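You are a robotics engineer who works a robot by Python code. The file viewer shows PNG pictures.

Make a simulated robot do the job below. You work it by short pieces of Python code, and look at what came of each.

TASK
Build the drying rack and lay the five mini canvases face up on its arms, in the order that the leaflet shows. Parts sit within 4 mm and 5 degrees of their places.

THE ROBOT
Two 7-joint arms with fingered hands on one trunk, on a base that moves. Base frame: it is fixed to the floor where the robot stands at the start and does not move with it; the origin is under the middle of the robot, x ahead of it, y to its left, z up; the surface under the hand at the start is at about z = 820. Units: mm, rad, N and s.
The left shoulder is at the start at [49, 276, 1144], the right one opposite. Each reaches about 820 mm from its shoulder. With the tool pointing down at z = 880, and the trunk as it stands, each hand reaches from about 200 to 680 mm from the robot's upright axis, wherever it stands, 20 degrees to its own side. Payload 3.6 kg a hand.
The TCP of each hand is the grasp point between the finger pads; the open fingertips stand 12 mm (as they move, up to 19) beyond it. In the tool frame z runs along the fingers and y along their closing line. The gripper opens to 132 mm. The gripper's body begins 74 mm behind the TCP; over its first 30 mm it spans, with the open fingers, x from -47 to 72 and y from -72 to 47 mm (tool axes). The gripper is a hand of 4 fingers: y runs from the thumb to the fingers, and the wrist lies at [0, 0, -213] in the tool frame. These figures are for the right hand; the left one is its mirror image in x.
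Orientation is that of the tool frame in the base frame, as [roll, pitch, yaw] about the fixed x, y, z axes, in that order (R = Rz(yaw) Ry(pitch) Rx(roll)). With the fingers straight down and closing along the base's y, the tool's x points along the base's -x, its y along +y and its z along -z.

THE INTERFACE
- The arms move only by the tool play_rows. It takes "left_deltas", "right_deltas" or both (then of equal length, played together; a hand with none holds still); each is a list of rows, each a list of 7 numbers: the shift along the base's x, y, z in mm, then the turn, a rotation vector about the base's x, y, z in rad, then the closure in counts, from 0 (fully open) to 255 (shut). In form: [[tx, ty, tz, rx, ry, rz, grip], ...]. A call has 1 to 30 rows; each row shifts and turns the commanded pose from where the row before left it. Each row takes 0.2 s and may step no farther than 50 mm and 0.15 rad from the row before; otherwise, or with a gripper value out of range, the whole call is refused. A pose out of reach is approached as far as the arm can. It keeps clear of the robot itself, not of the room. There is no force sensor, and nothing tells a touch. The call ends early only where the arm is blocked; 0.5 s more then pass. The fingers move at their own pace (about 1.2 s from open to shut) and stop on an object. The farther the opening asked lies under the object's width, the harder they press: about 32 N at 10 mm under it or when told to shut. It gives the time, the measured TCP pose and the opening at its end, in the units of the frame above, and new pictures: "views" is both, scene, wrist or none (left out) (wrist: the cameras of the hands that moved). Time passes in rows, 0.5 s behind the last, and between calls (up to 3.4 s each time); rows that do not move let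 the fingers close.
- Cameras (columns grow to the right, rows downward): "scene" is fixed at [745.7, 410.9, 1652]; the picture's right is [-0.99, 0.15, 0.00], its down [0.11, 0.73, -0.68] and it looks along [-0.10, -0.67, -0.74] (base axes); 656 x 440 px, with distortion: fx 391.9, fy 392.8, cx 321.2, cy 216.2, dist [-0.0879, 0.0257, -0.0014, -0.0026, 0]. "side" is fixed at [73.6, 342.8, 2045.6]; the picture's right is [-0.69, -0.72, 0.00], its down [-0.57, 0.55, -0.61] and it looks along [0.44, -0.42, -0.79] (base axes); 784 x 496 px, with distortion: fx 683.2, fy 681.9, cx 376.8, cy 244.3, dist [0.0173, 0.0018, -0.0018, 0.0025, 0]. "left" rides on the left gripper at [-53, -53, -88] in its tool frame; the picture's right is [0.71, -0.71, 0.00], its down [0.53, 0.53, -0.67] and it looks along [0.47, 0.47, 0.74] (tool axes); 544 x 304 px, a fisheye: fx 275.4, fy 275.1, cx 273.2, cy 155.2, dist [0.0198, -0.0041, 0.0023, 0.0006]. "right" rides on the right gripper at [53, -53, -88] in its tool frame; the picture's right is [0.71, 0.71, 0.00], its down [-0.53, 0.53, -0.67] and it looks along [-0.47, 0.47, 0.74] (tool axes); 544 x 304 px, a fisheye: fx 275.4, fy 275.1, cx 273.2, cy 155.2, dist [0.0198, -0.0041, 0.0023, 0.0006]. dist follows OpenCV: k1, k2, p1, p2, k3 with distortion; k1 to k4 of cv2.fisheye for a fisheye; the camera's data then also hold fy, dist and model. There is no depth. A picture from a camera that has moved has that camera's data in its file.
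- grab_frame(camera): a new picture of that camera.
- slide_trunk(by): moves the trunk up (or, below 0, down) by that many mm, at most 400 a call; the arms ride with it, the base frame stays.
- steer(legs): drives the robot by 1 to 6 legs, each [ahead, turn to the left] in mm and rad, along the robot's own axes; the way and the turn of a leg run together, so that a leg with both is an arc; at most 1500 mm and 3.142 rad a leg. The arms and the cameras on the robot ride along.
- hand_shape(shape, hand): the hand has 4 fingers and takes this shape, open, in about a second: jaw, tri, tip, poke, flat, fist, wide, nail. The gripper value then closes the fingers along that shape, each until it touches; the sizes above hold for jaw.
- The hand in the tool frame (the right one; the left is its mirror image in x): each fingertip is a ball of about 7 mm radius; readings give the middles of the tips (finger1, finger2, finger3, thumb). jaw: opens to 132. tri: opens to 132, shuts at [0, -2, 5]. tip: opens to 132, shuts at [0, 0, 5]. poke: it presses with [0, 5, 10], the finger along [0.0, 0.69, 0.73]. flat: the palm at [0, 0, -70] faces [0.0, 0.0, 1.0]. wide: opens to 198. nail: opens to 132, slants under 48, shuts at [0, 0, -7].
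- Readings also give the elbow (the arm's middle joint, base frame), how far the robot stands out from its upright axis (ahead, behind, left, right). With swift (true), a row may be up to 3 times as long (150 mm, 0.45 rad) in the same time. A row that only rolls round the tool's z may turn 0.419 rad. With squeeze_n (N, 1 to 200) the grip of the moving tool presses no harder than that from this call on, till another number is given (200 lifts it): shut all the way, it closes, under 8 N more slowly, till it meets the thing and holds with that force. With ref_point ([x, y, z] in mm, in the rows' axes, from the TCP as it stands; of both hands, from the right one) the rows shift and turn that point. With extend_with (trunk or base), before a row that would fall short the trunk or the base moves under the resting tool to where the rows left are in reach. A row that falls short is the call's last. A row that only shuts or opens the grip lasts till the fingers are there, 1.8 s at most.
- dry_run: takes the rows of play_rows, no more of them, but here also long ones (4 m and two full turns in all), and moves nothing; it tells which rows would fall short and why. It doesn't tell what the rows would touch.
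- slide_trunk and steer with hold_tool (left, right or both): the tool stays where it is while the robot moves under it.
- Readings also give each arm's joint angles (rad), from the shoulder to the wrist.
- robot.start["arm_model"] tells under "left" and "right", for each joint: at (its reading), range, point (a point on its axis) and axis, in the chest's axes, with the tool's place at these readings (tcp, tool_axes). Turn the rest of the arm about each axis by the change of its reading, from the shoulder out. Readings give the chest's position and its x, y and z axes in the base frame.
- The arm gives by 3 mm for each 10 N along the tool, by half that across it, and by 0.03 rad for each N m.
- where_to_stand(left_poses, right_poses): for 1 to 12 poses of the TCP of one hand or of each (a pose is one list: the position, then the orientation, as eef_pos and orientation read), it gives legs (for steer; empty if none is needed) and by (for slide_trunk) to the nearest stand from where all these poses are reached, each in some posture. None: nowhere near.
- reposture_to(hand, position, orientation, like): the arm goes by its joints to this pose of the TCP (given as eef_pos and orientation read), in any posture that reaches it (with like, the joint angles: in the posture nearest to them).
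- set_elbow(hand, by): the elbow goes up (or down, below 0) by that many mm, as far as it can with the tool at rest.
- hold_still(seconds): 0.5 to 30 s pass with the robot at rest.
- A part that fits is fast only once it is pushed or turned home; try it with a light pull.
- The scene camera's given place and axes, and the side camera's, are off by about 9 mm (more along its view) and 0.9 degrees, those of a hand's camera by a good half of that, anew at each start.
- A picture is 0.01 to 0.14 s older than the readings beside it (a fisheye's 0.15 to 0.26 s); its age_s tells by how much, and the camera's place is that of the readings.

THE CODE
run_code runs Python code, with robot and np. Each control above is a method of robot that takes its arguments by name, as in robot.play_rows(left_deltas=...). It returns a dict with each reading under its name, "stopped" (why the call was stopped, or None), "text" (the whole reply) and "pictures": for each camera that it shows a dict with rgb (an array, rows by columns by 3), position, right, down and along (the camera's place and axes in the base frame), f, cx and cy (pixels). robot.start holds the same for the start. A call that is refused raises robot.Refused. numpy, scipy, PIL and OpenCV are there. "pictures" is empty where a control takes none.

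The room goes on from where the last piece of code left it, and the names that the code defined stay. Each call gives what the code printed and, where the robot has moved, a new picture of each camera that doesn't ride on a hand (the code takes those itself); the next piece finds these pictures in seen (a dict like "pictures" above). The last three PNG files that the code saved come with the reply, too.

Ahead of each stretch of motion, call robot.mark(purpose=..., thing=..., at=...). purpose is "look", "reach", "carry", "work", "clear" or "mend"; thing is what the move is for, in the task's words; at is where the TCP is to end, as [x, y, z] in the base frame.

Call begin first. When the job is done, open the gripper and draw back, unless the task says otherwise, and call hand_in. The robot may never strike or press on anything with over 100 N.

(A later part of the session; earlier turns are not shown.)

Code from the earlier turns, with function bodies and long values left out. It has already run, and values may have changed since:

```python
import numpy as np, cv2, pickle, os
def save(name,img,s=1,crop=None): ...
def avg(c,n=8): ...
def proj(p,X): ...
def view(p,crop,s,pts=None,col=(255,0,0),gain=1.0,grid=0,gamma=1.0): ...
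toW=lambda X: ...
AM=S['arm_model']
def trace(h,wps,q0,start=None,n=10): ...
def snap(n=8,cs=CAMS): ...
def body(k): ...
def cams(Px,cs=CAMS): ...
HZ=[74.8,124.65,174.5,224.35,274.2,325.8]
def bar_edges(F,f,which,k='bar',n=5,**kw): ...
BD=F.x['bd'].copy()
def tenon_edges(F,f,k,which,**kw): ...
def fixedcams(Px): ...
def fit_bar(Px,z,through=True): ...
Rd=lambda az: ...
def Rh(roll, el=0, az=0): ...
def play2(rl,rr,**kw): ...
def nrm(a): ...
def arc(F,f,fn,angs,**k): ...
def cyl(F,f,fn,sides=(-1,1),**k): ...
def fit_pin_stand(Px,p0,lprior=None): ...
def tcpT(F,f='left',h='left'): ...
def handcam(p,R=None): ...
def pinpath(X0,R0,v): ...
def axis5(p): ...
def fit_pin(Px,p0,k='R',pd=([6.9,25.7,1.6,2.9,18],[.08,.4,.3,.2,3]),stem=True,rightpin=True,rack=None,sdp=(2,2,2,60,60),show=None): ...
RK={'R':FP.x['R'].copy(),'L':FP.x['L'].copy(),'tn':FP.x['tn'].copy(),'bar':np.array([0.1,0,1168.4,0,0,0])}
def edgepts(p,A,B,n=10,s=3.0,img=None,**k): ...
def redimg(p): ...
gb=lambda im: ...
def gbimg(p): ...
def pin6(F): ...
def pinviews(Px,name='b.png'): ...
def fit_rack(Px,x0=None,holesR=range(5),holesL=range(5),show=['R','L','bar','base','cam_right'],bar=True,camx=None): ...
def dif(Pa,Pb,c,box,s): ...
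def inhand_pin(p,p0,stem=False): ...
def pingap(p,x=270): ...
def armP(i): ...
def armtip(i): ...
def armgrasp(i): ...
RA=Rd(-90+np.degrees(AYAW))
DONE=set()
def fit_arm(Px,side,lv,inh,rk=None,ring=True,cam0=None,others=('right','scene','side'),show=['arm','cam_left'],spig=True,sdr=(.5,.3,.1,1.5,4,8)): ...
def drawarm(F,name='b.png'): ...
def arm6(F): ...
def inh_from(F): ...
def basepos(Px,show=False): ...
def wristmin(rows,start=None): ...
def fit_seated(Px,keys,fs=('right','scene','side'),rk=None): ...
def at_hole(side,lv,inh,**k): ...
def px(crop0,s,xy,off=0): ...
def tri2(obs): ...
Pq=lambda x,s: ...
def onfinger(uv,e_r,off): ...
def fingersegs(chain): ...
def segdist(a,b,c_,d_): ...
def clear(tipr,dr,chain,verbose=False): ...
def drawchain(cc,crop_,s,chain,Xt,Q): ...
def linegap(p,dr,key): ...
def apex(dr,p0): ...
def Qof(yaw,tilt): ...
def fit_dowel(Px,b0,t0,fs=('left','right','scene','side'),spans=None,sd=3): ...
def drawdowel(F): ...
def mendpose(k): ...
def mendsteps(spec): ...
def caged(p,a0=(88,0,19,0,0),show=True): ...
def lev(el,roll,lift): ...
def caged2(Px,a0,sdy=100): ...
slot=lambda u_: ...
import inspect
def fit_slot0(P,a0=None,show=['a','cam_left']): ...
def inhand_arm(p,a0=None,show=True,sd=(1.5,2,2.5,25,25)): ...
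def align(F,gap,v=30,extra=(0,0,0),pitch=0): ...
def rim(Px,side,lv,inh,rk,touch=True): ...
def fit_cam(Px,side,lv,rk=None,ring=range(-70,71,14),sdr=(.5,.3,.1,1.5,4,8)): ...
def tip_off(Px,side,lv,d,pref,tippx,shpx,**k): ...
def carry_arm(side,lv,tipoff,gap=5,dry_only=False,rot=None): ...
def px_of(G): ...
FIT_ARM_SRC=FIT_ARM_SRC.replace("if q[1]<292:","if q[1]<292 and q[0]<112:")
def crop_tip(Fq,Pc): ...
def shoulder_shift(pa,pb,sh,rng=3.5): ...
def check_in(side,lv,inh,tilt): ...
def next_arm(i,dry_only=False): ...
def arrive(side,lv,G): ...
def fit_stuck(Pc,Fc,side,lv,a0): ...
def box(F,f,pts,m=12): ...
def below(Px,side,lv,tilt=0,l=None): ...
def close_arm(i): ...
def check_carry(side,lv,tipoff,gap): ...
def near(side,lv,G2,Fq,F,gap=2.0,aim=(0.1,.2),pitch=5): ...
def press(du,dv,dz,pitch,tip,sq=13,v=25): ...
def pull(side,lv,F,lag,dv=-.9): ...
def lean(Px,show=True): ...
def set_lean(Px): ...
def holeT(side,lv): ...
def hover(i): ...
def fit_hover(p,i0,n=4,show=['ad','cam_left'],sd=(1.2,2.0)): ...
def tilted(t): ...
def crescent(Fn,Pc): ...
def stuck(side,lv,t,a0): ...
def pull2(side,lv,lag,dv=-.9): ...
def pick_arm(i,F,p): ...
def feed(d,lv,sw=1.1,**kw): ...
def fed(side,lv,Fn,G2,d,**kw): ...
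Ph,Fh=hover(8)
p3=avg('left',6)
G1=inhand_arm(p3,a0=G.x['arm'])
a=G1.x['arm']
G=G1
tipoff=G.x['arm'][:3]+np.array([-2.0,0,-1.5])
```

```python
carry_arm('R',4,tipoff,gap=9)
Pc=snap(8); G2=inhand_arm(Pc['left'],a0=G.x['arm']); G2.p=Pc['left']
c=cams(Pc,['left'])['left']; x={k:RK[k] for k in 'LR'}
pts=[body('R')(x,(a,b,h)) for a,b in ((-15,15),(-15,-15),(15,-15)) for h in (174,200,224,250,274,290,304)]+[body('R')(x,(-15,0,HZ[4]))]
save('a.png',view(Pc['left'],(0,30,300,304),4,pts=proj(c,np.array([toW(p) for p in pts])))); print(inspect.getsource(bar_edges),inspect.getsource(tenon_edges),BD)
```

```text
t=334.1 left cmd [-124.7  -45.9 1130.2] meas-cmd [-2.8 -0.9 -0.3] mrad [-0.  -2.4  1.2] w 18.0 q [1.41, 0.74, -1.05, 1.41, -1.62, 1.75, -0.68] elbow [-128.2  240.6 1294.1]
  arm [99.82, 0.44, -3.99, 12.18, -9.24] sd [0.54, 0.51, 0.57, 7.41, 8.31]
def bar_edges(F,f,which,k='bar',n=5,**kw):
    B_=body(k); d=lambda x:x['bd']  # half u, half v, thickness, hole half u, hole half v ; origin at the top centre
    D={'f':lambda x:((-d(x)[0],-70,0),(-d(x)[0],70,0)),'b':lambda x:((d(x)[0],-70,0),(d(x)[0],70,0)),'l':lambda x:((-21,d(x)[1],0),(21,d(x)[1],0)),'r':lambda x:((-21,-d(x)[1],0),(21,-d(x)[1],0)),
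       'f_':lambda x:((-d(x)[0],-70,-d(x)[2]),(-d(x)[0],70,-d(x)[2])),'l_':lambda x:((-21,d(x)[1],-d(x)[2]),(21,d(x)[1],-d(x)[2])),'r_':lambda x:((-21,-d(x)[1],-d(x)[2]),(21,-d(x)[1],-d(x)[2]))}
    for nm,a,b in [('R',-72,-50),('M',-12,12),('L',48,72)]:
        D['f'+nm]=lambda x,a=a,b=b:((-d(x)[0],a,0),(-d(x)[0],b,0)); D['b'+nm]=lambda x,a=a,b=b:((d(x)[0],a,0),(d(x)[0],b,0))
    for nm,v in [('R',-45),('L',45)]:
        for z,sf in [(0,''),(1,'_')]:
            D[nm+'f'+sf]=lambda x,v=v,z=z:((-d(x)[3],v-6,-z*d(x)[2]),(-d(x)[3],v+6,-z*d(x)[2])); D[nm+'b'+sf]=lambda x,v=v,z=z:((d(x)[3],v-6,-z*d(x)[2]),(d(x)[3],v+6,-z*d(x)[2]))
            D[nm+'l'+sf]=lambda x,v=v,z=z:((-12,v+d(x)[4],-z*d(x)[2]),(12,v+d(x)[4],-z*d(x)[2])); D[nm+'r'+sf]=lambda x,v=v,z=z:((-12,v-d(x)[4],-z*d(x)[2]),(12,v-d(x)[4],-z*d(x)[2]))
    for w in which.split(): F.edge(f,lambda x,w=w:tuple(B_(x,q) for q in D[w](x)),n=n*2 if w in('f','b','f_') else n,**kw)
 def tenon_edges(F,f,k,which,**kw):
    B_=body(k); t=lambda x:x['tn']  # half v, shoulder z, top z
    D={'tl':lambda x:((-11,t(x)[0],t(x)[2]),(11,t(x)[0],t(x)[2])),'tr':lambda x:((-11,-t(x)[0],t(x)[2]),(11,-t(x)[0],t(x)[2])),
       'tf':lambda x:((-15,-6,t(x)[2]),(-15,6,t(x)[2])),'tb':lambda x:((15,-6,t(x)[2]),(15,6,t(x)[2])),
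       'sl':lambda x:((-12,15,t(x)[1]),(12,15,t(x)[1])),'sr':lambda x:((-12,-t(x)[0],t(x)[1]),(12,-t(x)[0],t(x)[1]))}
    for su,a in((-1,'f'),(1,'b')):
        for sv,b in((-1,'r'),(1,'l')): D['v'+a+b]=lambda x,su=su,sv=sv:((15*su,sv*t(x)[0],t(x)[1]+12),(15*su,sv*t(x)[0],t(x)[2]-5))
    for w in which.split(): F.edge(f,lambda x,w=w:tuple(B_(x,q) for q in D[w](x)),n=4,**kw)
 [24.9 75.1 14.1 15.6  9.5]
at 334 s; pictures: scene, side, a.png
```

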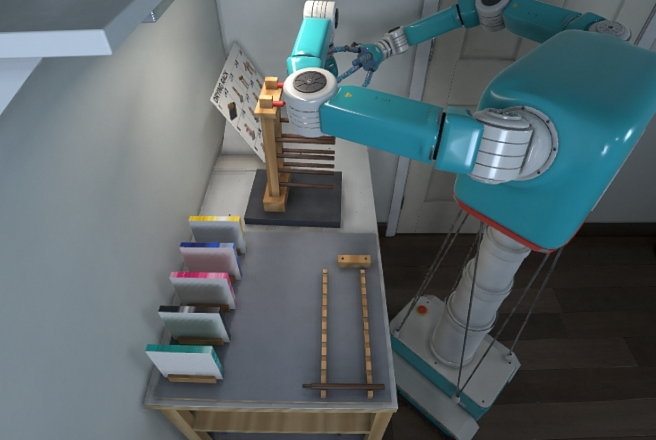

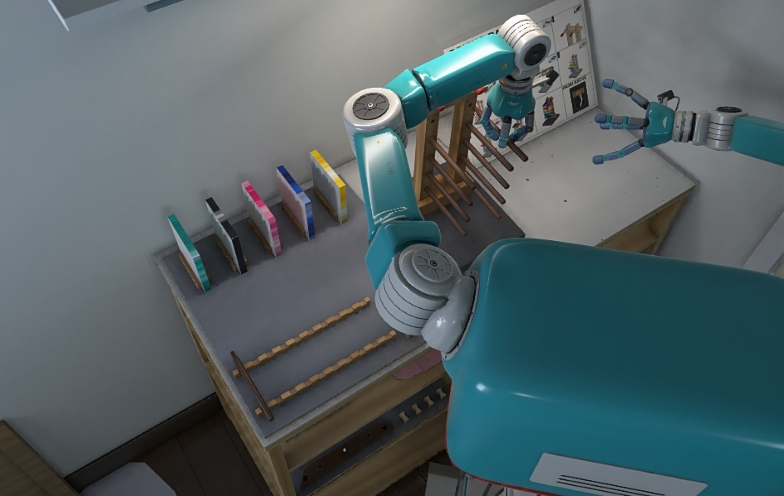

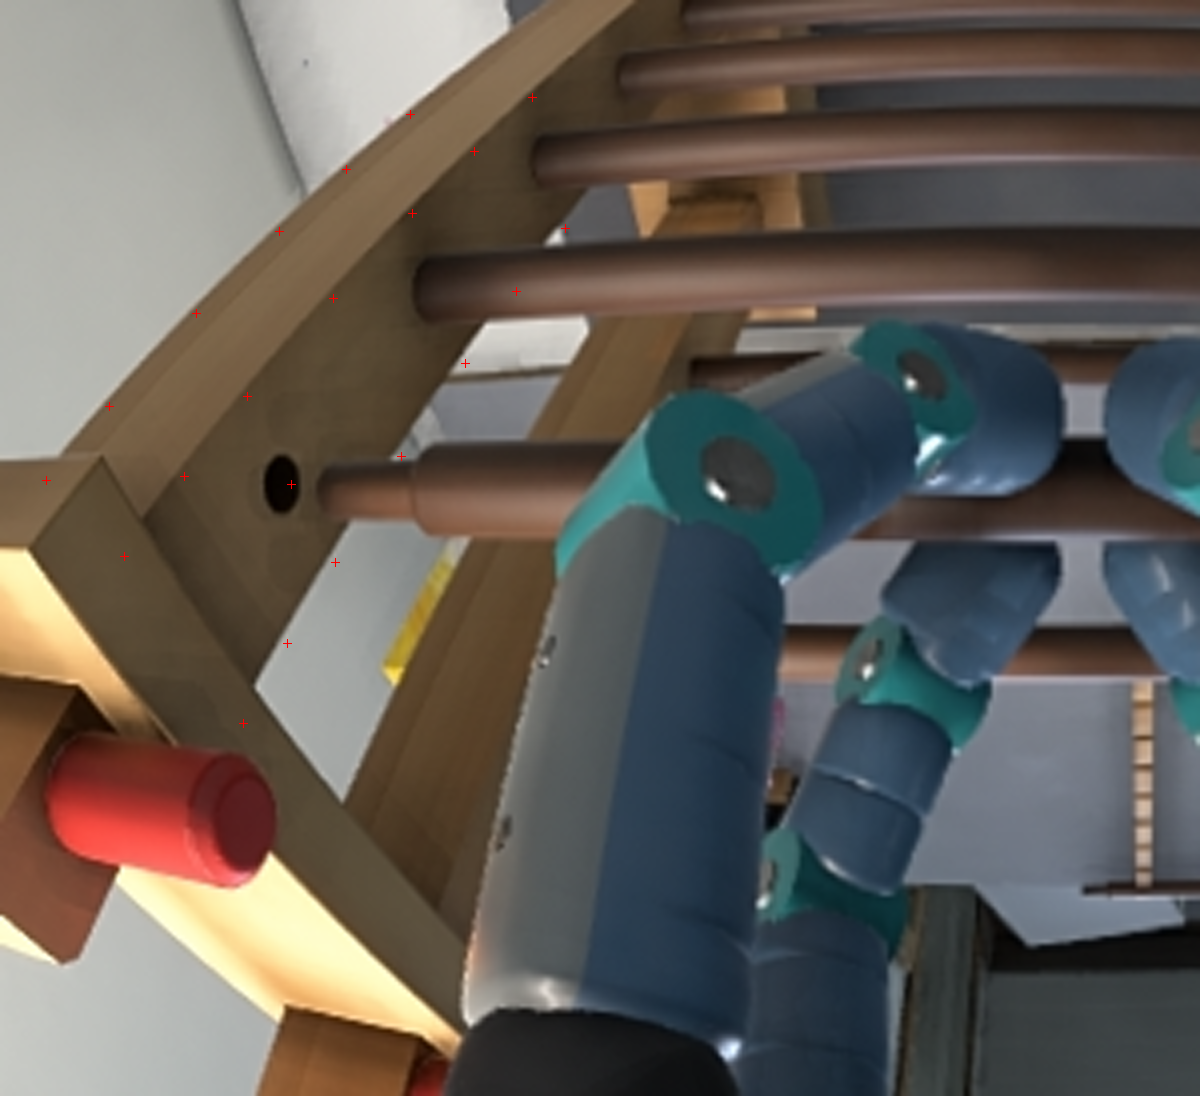

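```python
s=FIT_ARM_SRC
a=s.index("    F.edge('left',lambda x:(B_(x,(-15,15,HZ[lv]+28))"); b=s.index("    if lv<4: arc(F")
s=s[:a]+'''    if lv<4:
'''+''.join('    '+l+'\n' for l in s[a:b].splitlines())+'''    else:
        F.edge('left',lambda x:(B_(x,(-15,15,224)),B_(x,(-15,15,238))),n=4,minstr=2); F.edge('left',lambda x:(B_(x,(-15,15,274)),B_(x,(-15,15,288))),n=5,minstr=2)
        F.edge('left',lambda x:(B_(x,(15,-15,190)),B_(x,(15,-15,288))),n=12,minstr=2); F.edge('left',lambda x:(B_(x,(-15,-15,200)),B_(x,(-15,-15,286))),n=12,minstr=1.2,smax=3)
        for l in (2,3): arc(F,'left',lambda x,l=l:(B_(x,(-15.3,0,HZ[l])),uu,5.83),[-60,-30,0,30,60],sg=.4,minstr=1.5,smax=3)
        tenon_edges(F,'left',side,'vfl tf',minstr=2,smax=4,sg=.5)
'''+s[b:]
s=s.replace("'hr':([4.0],[.15]),","'hr':([4.0],[.15]),'tn':(RK0['tn'],[.1,.2,.2]),").replace("    if side=='R':\n","    if side=='R' and lv<4:\n")
FIT_ARM_SRC=s; exec(s)
TP,SP=px_of(G2)
Fq=tip_off(Pc,'R',4,99.7,G2.p,TP,SP,ring=range(-150,151,20))
F=fit_arm(Pc,'R',4,G2.x['arm'],ring=range(-150,151,20),show=['cam_left']); F.P=Pc; print(inh_from(F).round(1),F.x['arm'][3:].round(1)); drawarm(F)
```

```text
shift [0. 0.] 0.0 hole [-18.66, -44.87, 1123.77] tcp [-128.84, -45.56, 1128.83] tip-hole [-10.47, -0.15, 1.59] if touching [0.0, 8.26, -7.99] R [-0.4, -13.3, 2.0]
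  cam_left [1.44, 0.18, 1.33, -0.02, -1.06, -1.39] sd [0.66, 0.47, 0.36, 1.83, 2.2, 2.27]
hole [-18.83, -44.68, 1123.74] tip-hole [-10.93, -0.59, 2.08] (pred [-9.82, -0.16, 1.19] ) tcp [-128.9, -45.2, 1128.6] R [-0.0, -44.8, 849.8, -0.7, -13.9, 1.9]
[99.1 -0.2 -3.2  2.4  1.9] [3.9 6.6]
at 334 s; pictures: b.png, a.png
```

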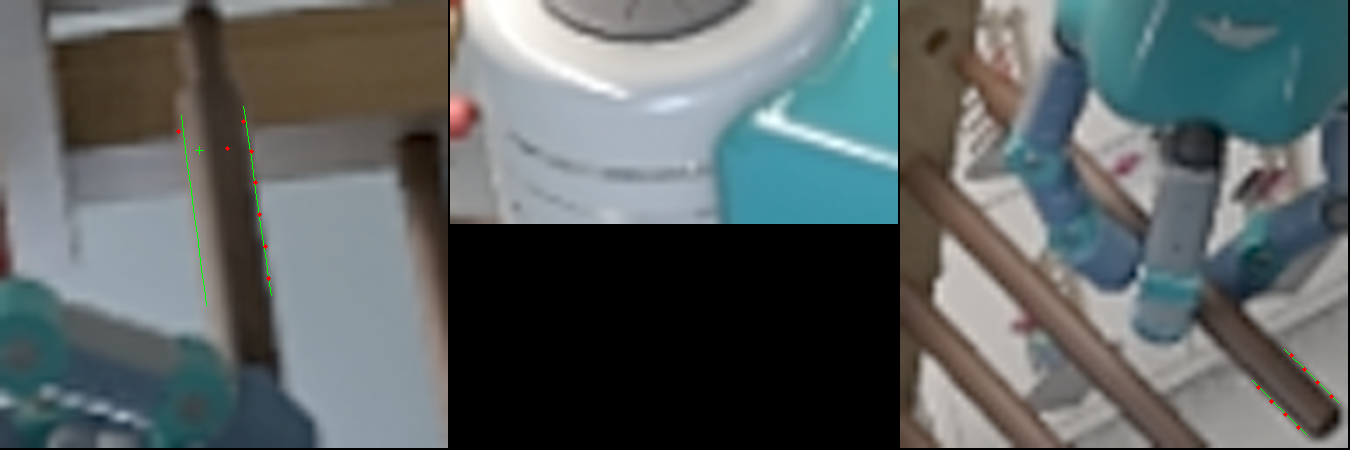

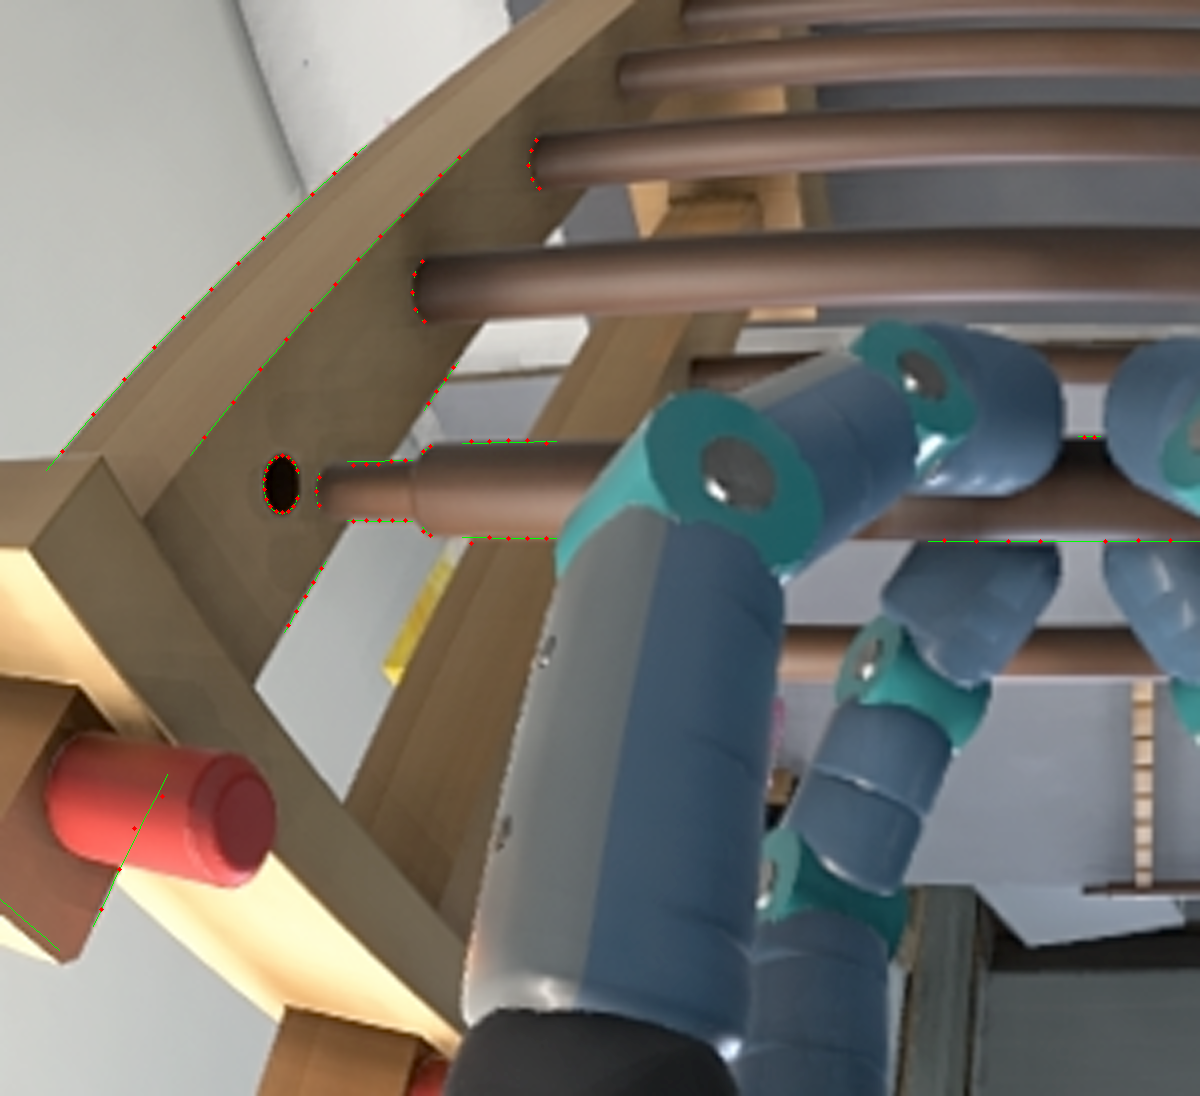

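```python
s=FIT_ARM_SRC.replace("tenon_edges(F,'left',side,'vfl tf',minstr=2,smax=4,sg=.5)","F.edge('left',lambda x:(B_(x,(-15,x['tn'][0],333)),B_(x,(-15,x['tn'][0],340))),n=3,minstr=2,smax=4,sg=.5)")
s=s.replace("if (kk,i) not in DONE and (kk=='R' or i>lv or side=='R')","if lv<4 and (kk,i) not in DONE and (kk=='R' or i>lv or side=='R')")
FIT_ARM_SRC=s; exec(s)
Fq=tip_off(Pc,'R',4,99.6,G2.p,TP,SP,ring=range(-150,151,20))
F=fit_arm(Pc,'R',4,G2.x['arm'],ring=range(-150,151,20),show=[]); F.P=Pc; print(inh_from(F).round(1),F.x['arm'][3:].round(1))
Fn=near('R',4,G2,Fq,F,gap=2.5,aim=(-.2,.5),pitch=0)
```

```text
shift [0. 0.] 0.0 hole [-18.28, -44.95, 1123.78] tcp [-128.48, -45.65, 1128.91] tip-hole [-10.59, -0.25, 1.71] if touching [0.0, 8.27, -7.99] R [-0.2, -12.6, 2.1]
hole [-18.24, -44.83, 1123.75] tip-hole [-10.99, -0.62, 2.12] (pred [-10.41, -0.2, 1.53] ) tcp [-128.3, -45.3, 1128.7] R [0.3, -44.9, 849.8, -0.4, -12.9, 1.7]
[99.1 -0.2 -3.2  2.   2.3] [3.  6.5]
t=335.6 left cmd [-116.4  -45.5 1129.3] meas-cmd [-1.2  0.3 -2.1] mrad [-1.1 -5.4  3.9] w 18.2 q [1.41, 0.74, -1.05, 1.38, -1.62, 1.74, -0.71] elbow [-129.2  242.1 1296.4]
shift [-1.5  1.6] 0.247 hole [-18.15, -44.74, 1123.78] tcp [-118.67, -44.97, 1126.96] tip-hole [-1.08, 0.1, 1.23] if touching [0.0, 0.97, 0.25] R [-0.8, -12.2, 1.8]
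crescent px [3.5, 2.6, 1.7, 2.6, 2.7] D 99.43
at 336 s; pictures: scene, side, c.png
```

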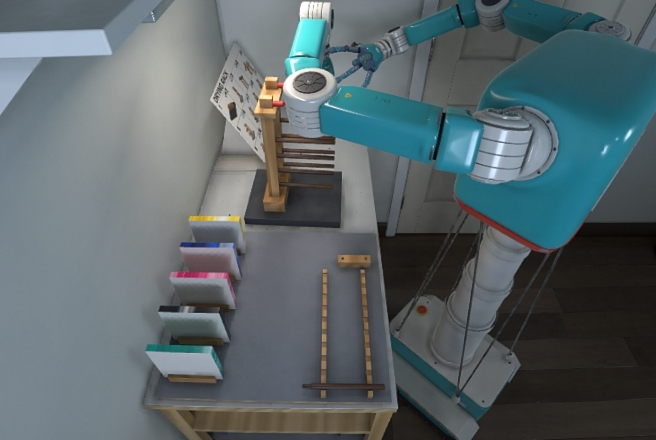

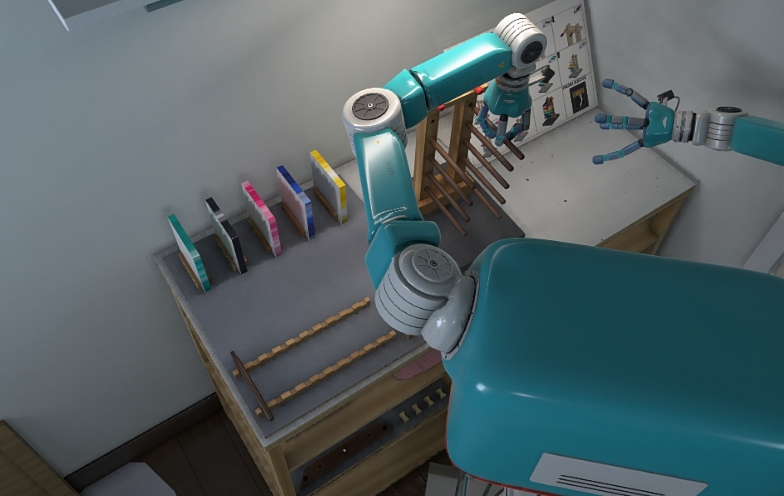

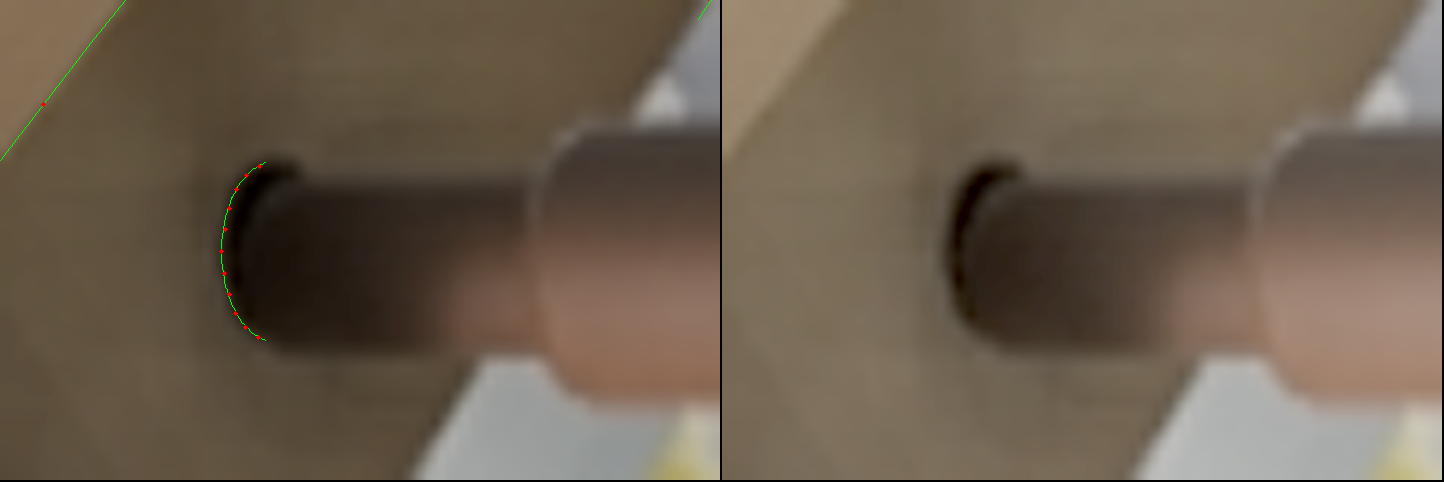

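```python
Fq=fed('R',4,Fn,G2,[-1.1,.15,1.25])
```

```text
t=337.9 left cmd [-108.3  -45.7 1128.2] meas-cmd [-2.1 -0.3 -1. ] mrad [2.1 2.8 4.8] w 18.2 q [1.41, 0.74, -1.05, 1.34, -1.62, 1.74, -0.75] elbow [-130.6  238.4 1293.7]
lean {'R': np.float64(-5.957788731027819), 'L': np.float64(-11.054440665239342)}
shift [-2.5  1.9] 0.384 hole [-15.71, -44.6, 1123.95] tcp [-111.54, -45.49, 1126.76] tip-hole [3.4, -1.04, 0.85] if touching [-0.0, -3.79, 3.96] R [-1.4, -2.3, 2.3]
at 338 s; pictures: scene, side, c.png
```

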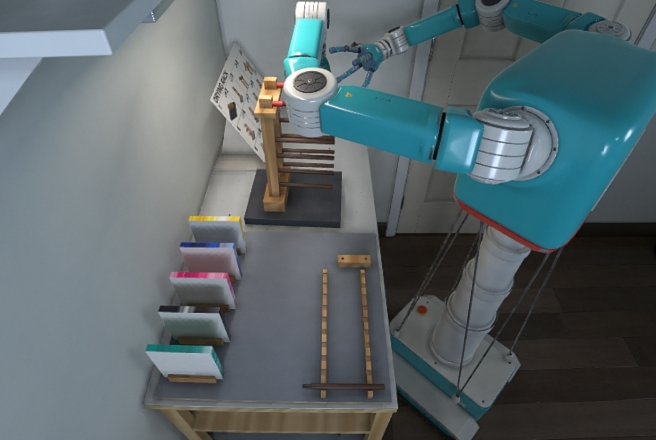

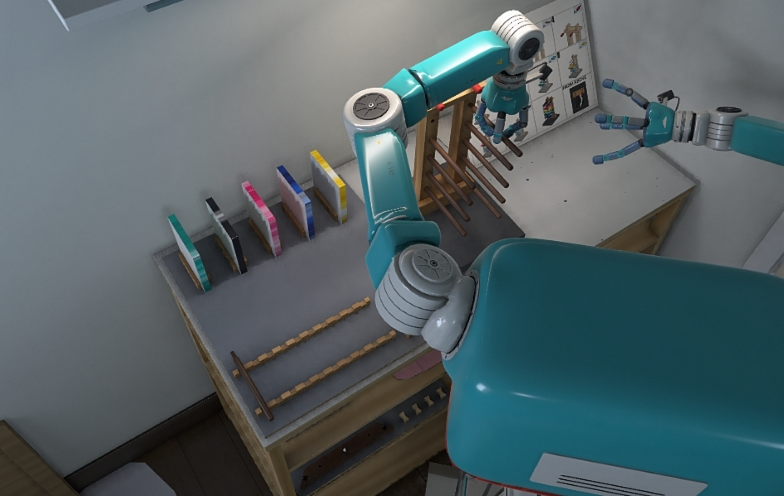

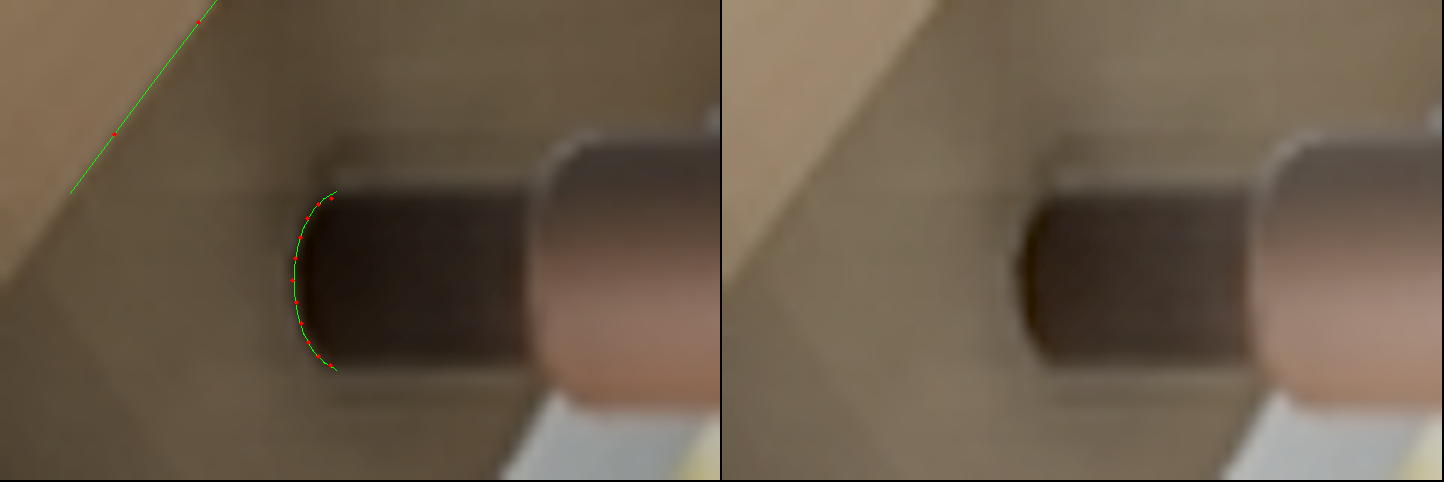

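```python
S=stuck('R',4,-2,[4.3,5,0])
```

```text
s [4.13, 8.47, 9.74] sd [0.37, 3.1, 3.31]
post [-0.1, -45.0, 849.8, -1.2, -2.5, 2.4] hole [-15.8, -44.6, 1123.9] tcp [-111.6, -45.5, 1126.8] arm at grip [-111.7, -45.4, 1123.0] base [0.2, 0.2, 1.7]
at 338 s; pictures: a.png
```

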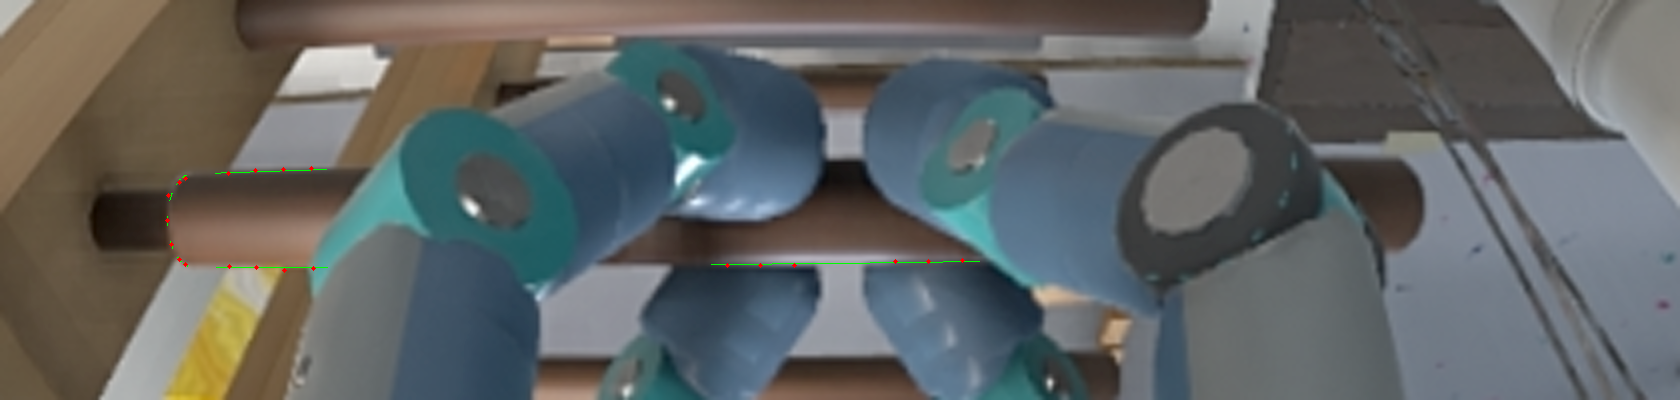

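```python
press(25.1,1.7,1.1,25,S.Pq(0),sq=9)
S=stuck('R',4,22,[18,0,-20])
```

```text
t=339.8 left cmd [ -83.   -44.  1131.7] meas-cmd [-6.  -1.2 -0. ] mrad [ 0.8  6.2 -3.7] w 17.4 q [1.42, 0.73, -1.05, 1.23, -1.6, 1.75, -0.86] elbow [-128.6  239.2 1297. ]
  s [18.0, 6.02, -17.83] sd [0.37, 3.35, 3.62]
post [0.3, -45.0, 849.8, -0.8, 25.1, 1.3] hole [-7.8, -44.8, 1124.3] tcp [-88.5, -44.7, 1130.1] arm at grip [-88.5, -45.3, 1125.9] base [0.2, 0.6, 0.9]
at 340 s; pictures: scene, side, a.png
```

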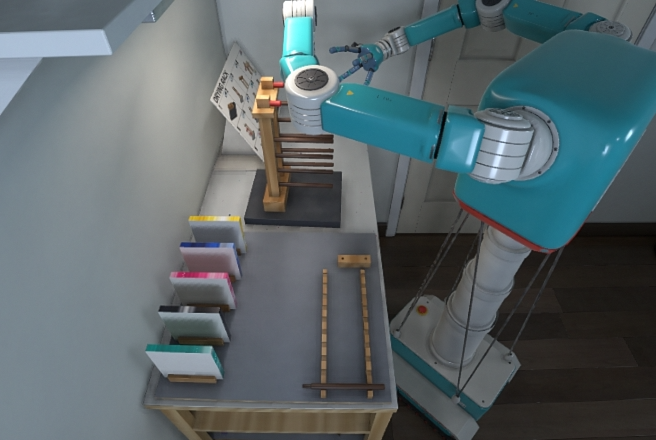

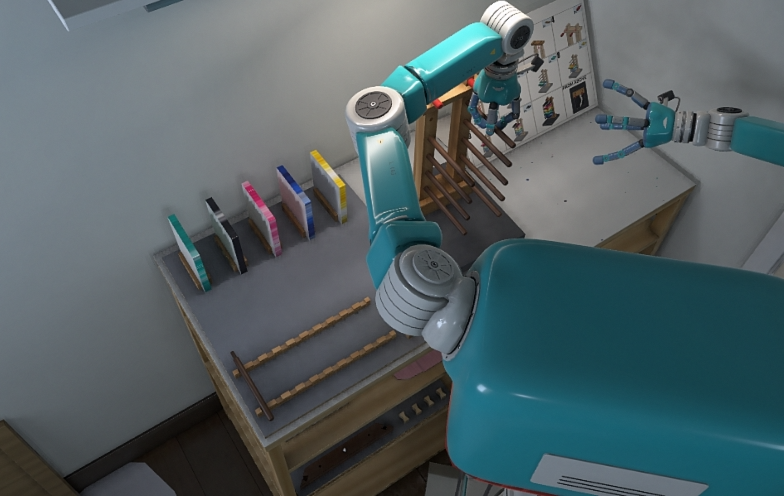

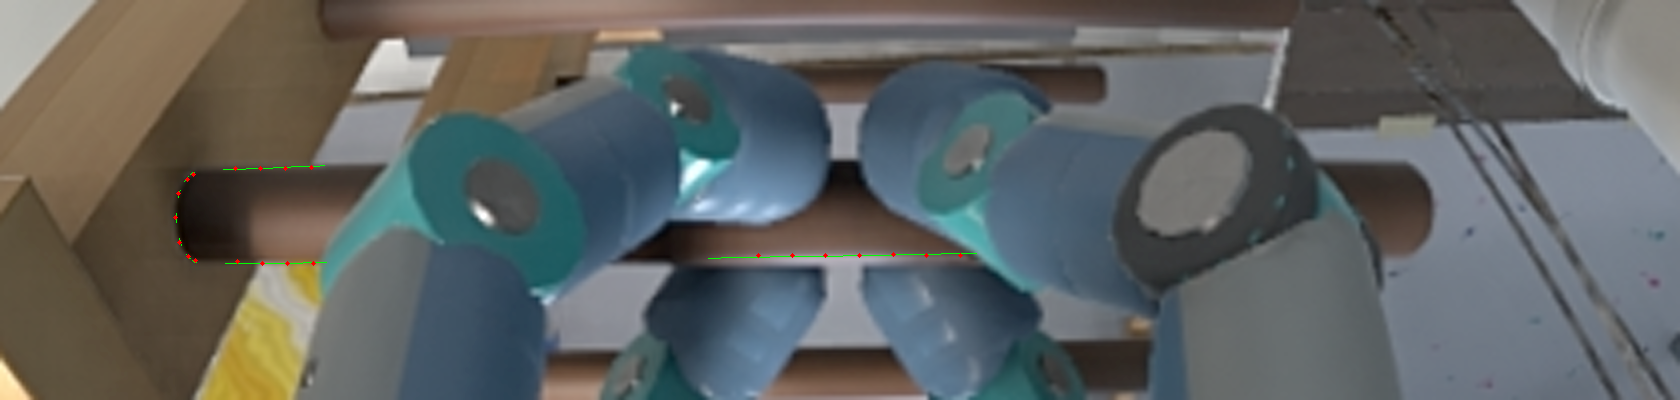

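```python
S=pull2('R',4,6.3)
```

```text
t=341.5 left cmd [-101.3  -44.9 1128.1] meas-cmd [ 0.8  0.6 -0.8] mrad [ 3.8 -3.2  0.7] w 17.3 q [1.42, 0.74, -1.06, 1.31, -1.62, 1.74, -0.78] elbow [-126.7  238.3 1294.6]
  s [17.95, 6.35, 22.72] sd [0.37, 3.37, 3.67]
post [0.4, -44.9, 849.8, -3.2, -17.1, 1.2] hole [-19.3, -44.0, 1123.7] tcp [-101.2, -43.7, 1126.4] arm at grip [-101.2, -44.4, 1122.1] base [0.2, 0.2, 1.9]
at 341 s; pictures: scene, side, a.png
```

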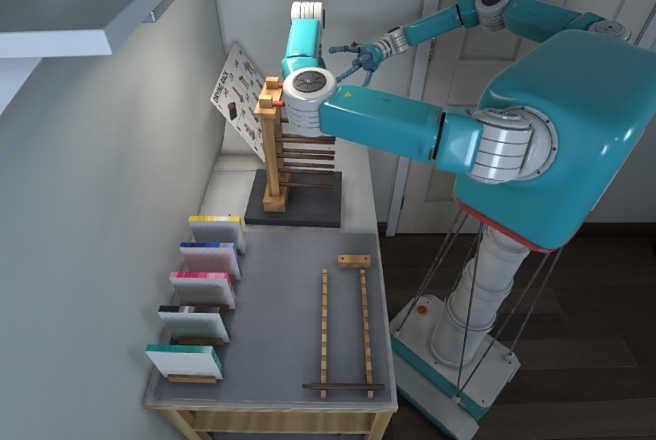

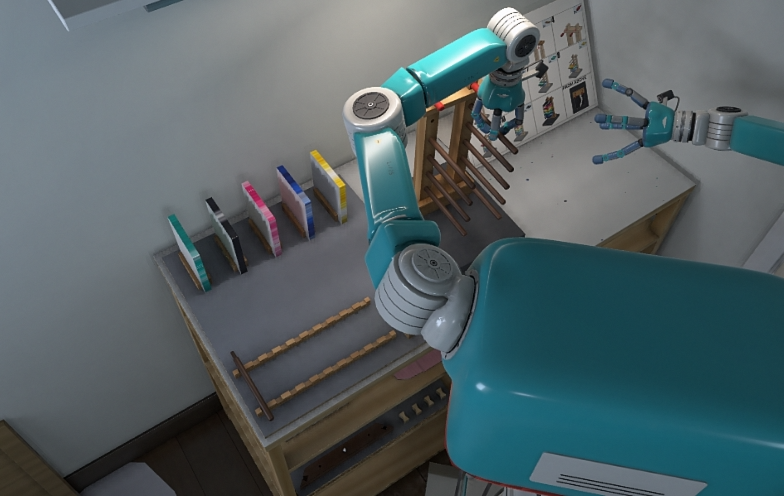

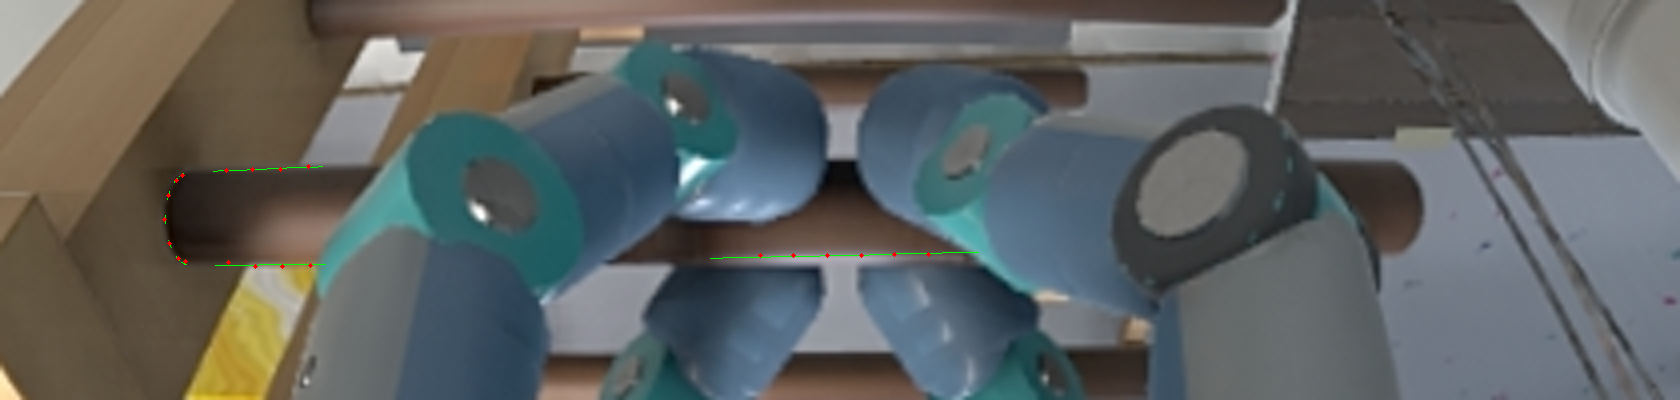

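```python
DONE.add(('R',4))
next_arm(9,dry_only=True)
trace('left',[('h9',toW(armgrasp(9)+[0,0,29]),RA),('g9',toW(armgrasp(9)+[0,0,2]),RA)],[0.06,1.98,-1.47,2.19,-2.54,0.25,-0.55],start=(toW(armgrasp(8)+[0,0,29]),RA))
```

```text
20 every row is in reach 272
0 [[-101.0, -45.0, 1128.0]]
1 [[-103.0, -45.0, 1132.0]]
2 [[-107.0, -43.0, 1145.0]]
3 [[-114.0, -23.0, 1156.0]]
4 [[-124.0, 17.0, 1156.0]]
5 [[-133.0, 62.0, 1153.0]]
6 [[-140.0, 105.0, 1142.0]]
7 [[-144.0, 146.0, 1122.0]]
8 [[-148.0, 187.0, 1102.0]]
9 [[-151.0, 229.0, 1081.0]]
10 [[-155.0, 270.0, 1060.0]]
11 [[-159.0, 311.0, 1039.0]]
12 [[-163.0, 352.0, 1019.0]]
13 [[-169.0, 392.0, 997.0]]
14 [[-179.0, 430.0, 973.0]]
15 [[-191.0, 468.0, 949.0]]
16 [[-202.0, 506.0, 926.0]]
17 [[-211.0, 537.0, 905.0]]
18 [[-218.0, 554.0, 890.0]]
19 [[-221.0, 562.0, 882.0]]
20 [[-222.0, 564.0, 880.0]]
h9       [0.04, 2.0, -1.53, 2.12, -2.62, 0.14, -0.5] err 0.0 0.0 minmargin 0.25 elbow [-232.7  584.2 1381.3]
g9       [0.06, 1.91, -1.55, 2.06, -2.72, 0.17, -0.41] err 0.0 0.0 minmargin 0.14 elbow [-226.5  589.5 1354.1]
at 341 s; pictures: scene, side
```

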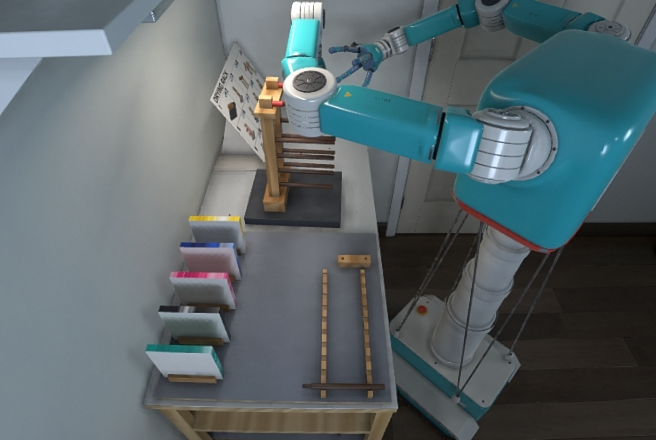

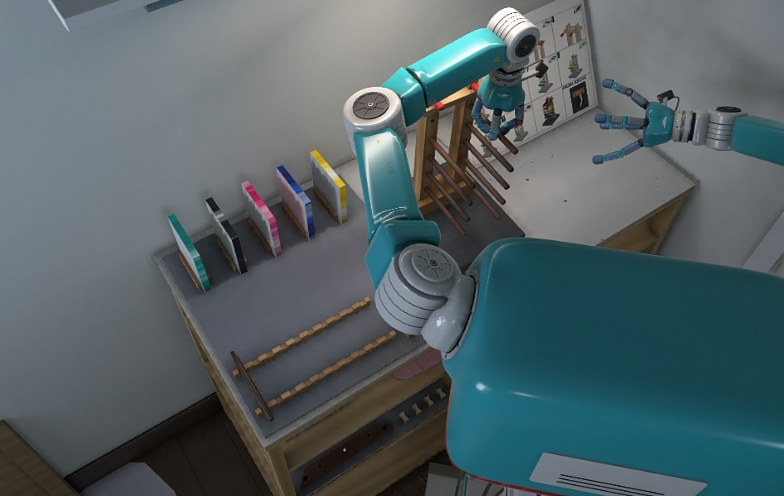

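```python
Ph,Fh=hover(9)
Fs=fit_seated(Ph,[('R',3),('L',3),('R',4)])
```

```text
t=347.2 left cmd [-221.9  564.2  879.8] meas-cmd [-2.1 -0.7 -1.5] mrad [-4.2 -3.1 -1.5] w 28.3 q [0.43, 2.0, -1.91, 2.13, -2.55, 0.16, -0.61] elbow [-235.9  590.8 1382.5]
  ad [5.8, 3.79, 167.0, 18.3] sd [0.04, 0.06, 1.0, 0.4]
  cam_left [0.39, -0.31, -0.97, 0.18, 0.09, 0.15] sd [0.7, 0.31, 0.87, 1.94, 1.9, 0.94]
tcp - grasp [-2.09, -1.51, 28.16] rot [-4.8, -2.7, -1.8]
reading [-1.5 -1.2 27.5]
lean {'R': np.float64(-14.296629879273436), 'L': np.float64(-11.28377232576663)}
  R [0.68, -45.12, 849.69, 0.46, -15.55, 0.92] sd [0.62, 0.37, 0.18, 2.26, 3.31, 8.74]
  L [0.18, 45.0, 849.7, 1.47, -11.11, 0.54] sd [0.67, 0.38, 0.18, 2.72, 4.51, 13.14]
  R3 [0.38, -3.95, -0.58] sd [1.03, 9.77, 3.85]
  L3 [0.69, -1.71, 3.05] sd [1.05, 14.55, 5.3]
  R4 [0.41, -13.0, -1.57] sd [1.11, 9.9, 3.84]
at 347 s; pictures: scene, side, a.png
```

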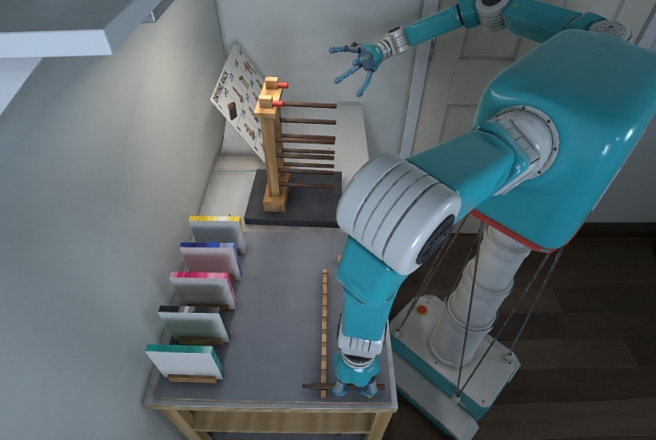

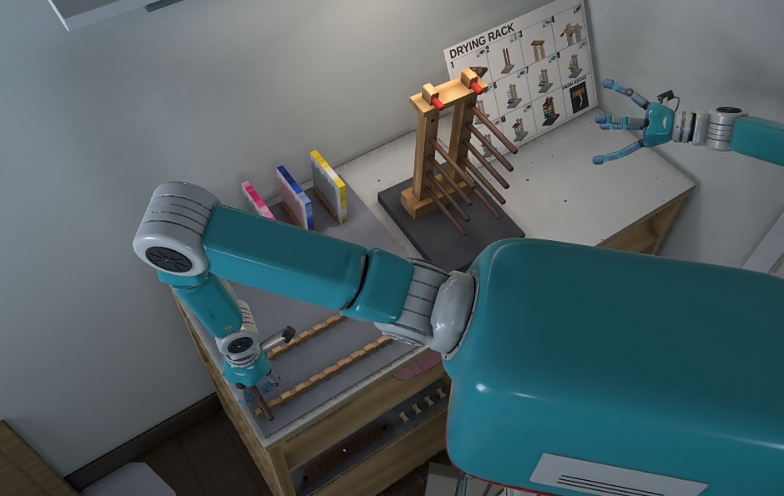

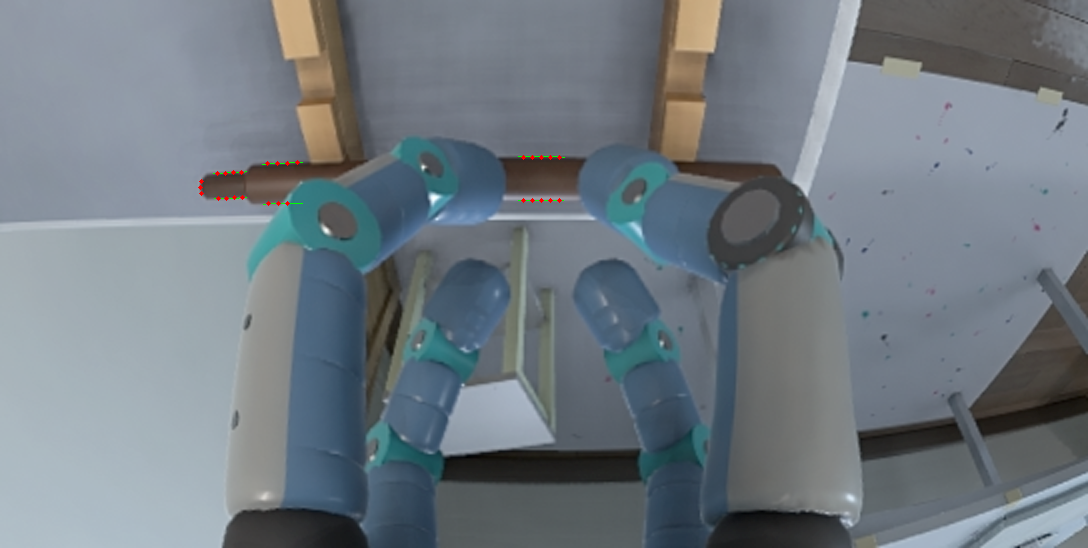

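```python
G=pick_arm(9,Fh,Ph['left'])
p3=avg('left',6); G1=inhand_arm(p3,a0=G.x['arm']); G1.p=p3; a=G1.x['arm']; print(a[2]-a[0]*a[4]*1e-3)
G=G1; tipoff=G.x['arm'][:3]+np.array([-2.3,0,-1.5]); print(holeT('L',4))
carry_arm('L',4,tipoff,gap=9,dry_only=True)
```

```text
tcp - grasp [-1.94, 0.18, 1.54] rot [-3.4, -3.8, -2.4]
reading [-1.3  0.8  1.8] both [-1.7  0.4  1.6]
t=349.6 left cmd [-221.1  564.8  853.5] meas-cmd [-2.8  0.5 -0.8] mrad [-2.2 -4.5 -1.7] w 17.8 q [0.46, 1.91, -1.97, 2.06, -2.83, 0.16, -0.31] elbow [-225.8  589.5 1356.8]
  arm [101.24, 1.19, -4.57, 9.6, 0.41] sd [0.54, 0.5, 0.57, 7.34, 8.39]
axis height in hand -4.61
  arm [101.55, 1.46, -4.89, 13.6, -4.43] sd [0.53, 0.49, 0.57, 7.34, 8.39]
-4.442661685583977
[ -17.8   45.  1124. ]
19 every row is in reach 262
0 [[-221.0, 565.0, 853.0]]
1 [[-221.0, 565.0, 858.0]]
2 [[-220.0, 561.0, 875.0]]
3 [[-214.0, 539.0, 901.0]]
4 [[-203.0, 503.0, 930.0]]
5 [[-192.0, 465.0, 959.0]]
6 [[-182.0, 427.0, 988.0]]
7 [[-175.0, 385.0, 1013.0]]
8 [[-170.0, 341.0, 1034.0]]
9 [[-166.0, 296.0, 1053.0]]
10 [[-162.0, 251.0, 1073.0]]
11 [[-158.0, 206.0, 1093.0]]
12 [[-154.0, 161.0, 1113.0]]
13 [[-150.0, 119.0, 1128.0]]
14 [[-145.0, 83.0, 1132.0]]
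15 [[-140.0, 56.0, 1131.0]]
16 [[-135.0, 45.0, 1130.0]]
17 [[-130.0, 44.0, 1130.0]]
18 [[-127.0, 44.0, 1130.0]]
19 [[-126.0, 44.0, 1130.0]]
at 350 s; pictures: scene, side, a.png
```

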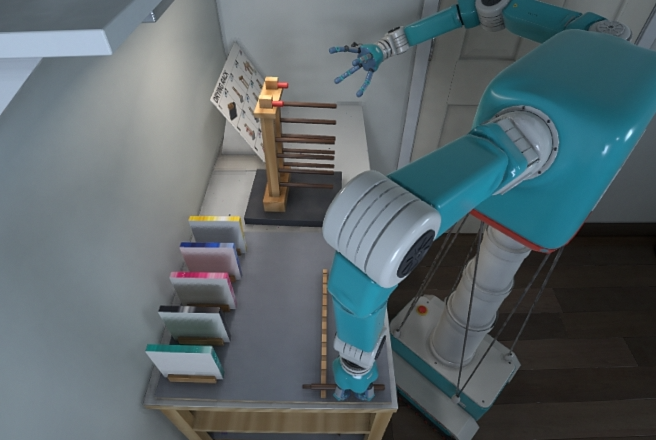

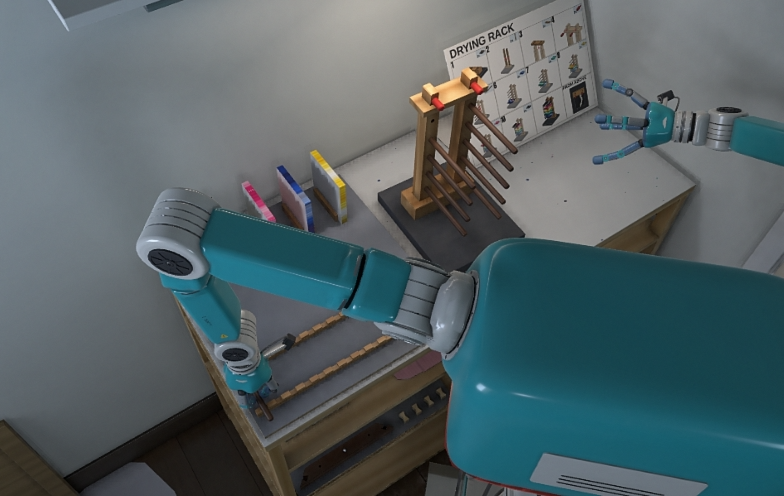

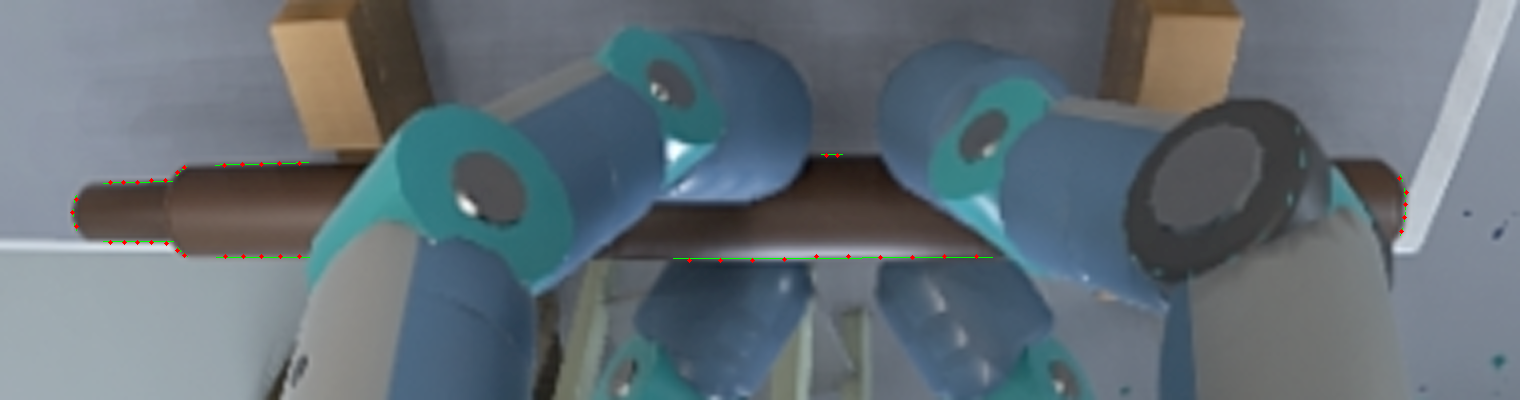

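```python
carry_arm('L',4,tipoff,gap=9)
FIT_ARM_SRC=FIT_ARM_SRC.replace("B_(x,(15,-15,288))","B_(x,(15,-15,268))"); exec(FIT_ARM_SRC)
G2,Fq,F=arrive('L',4,G)
```

```text
t=353.9 left cmd [-126.    43.5 1130.4] meas-cmd [-1.4 -0.8 -0.3] mrad [-3.3 -1.8  3.9] w 17.8 q [1.35, 1.04, -1.07, 1.76, -1.51, 1.69, -0.62] elbow [-108.4  331.3 1306.2]
  arm [101.83, 0.73, -5.25, 13.62, -5.18] sd [0.73, 0.59, 0.7, 8.81, 10.04]
shift [0. 0.] 0.0 hole [-17.25, 45.04, 1123.88] tcp [-128.01, 43.03, 1129.39] tip-hole [-9.07, -1.03, 0.47] if touching [0.0, 6.16, -7.86] L [-0.2, -9.3, 3.7]
hole [-17.41, 45.22, 1123.85] tip-hole [-8.83, -0.89, 0.31] (pred [-8.77, -1.1, 0.38] ) tcp [-128.0, 43.4, 1129.2] L [0.3, 45.1, 849.8, -0.6, -10.0, 3.2]
[101.8   0.6  -5.2   4.7   4.9] arm yaw/pitch [7.4 6.2]
at 354 s; pictures: scene, side, b.png, a.png
```

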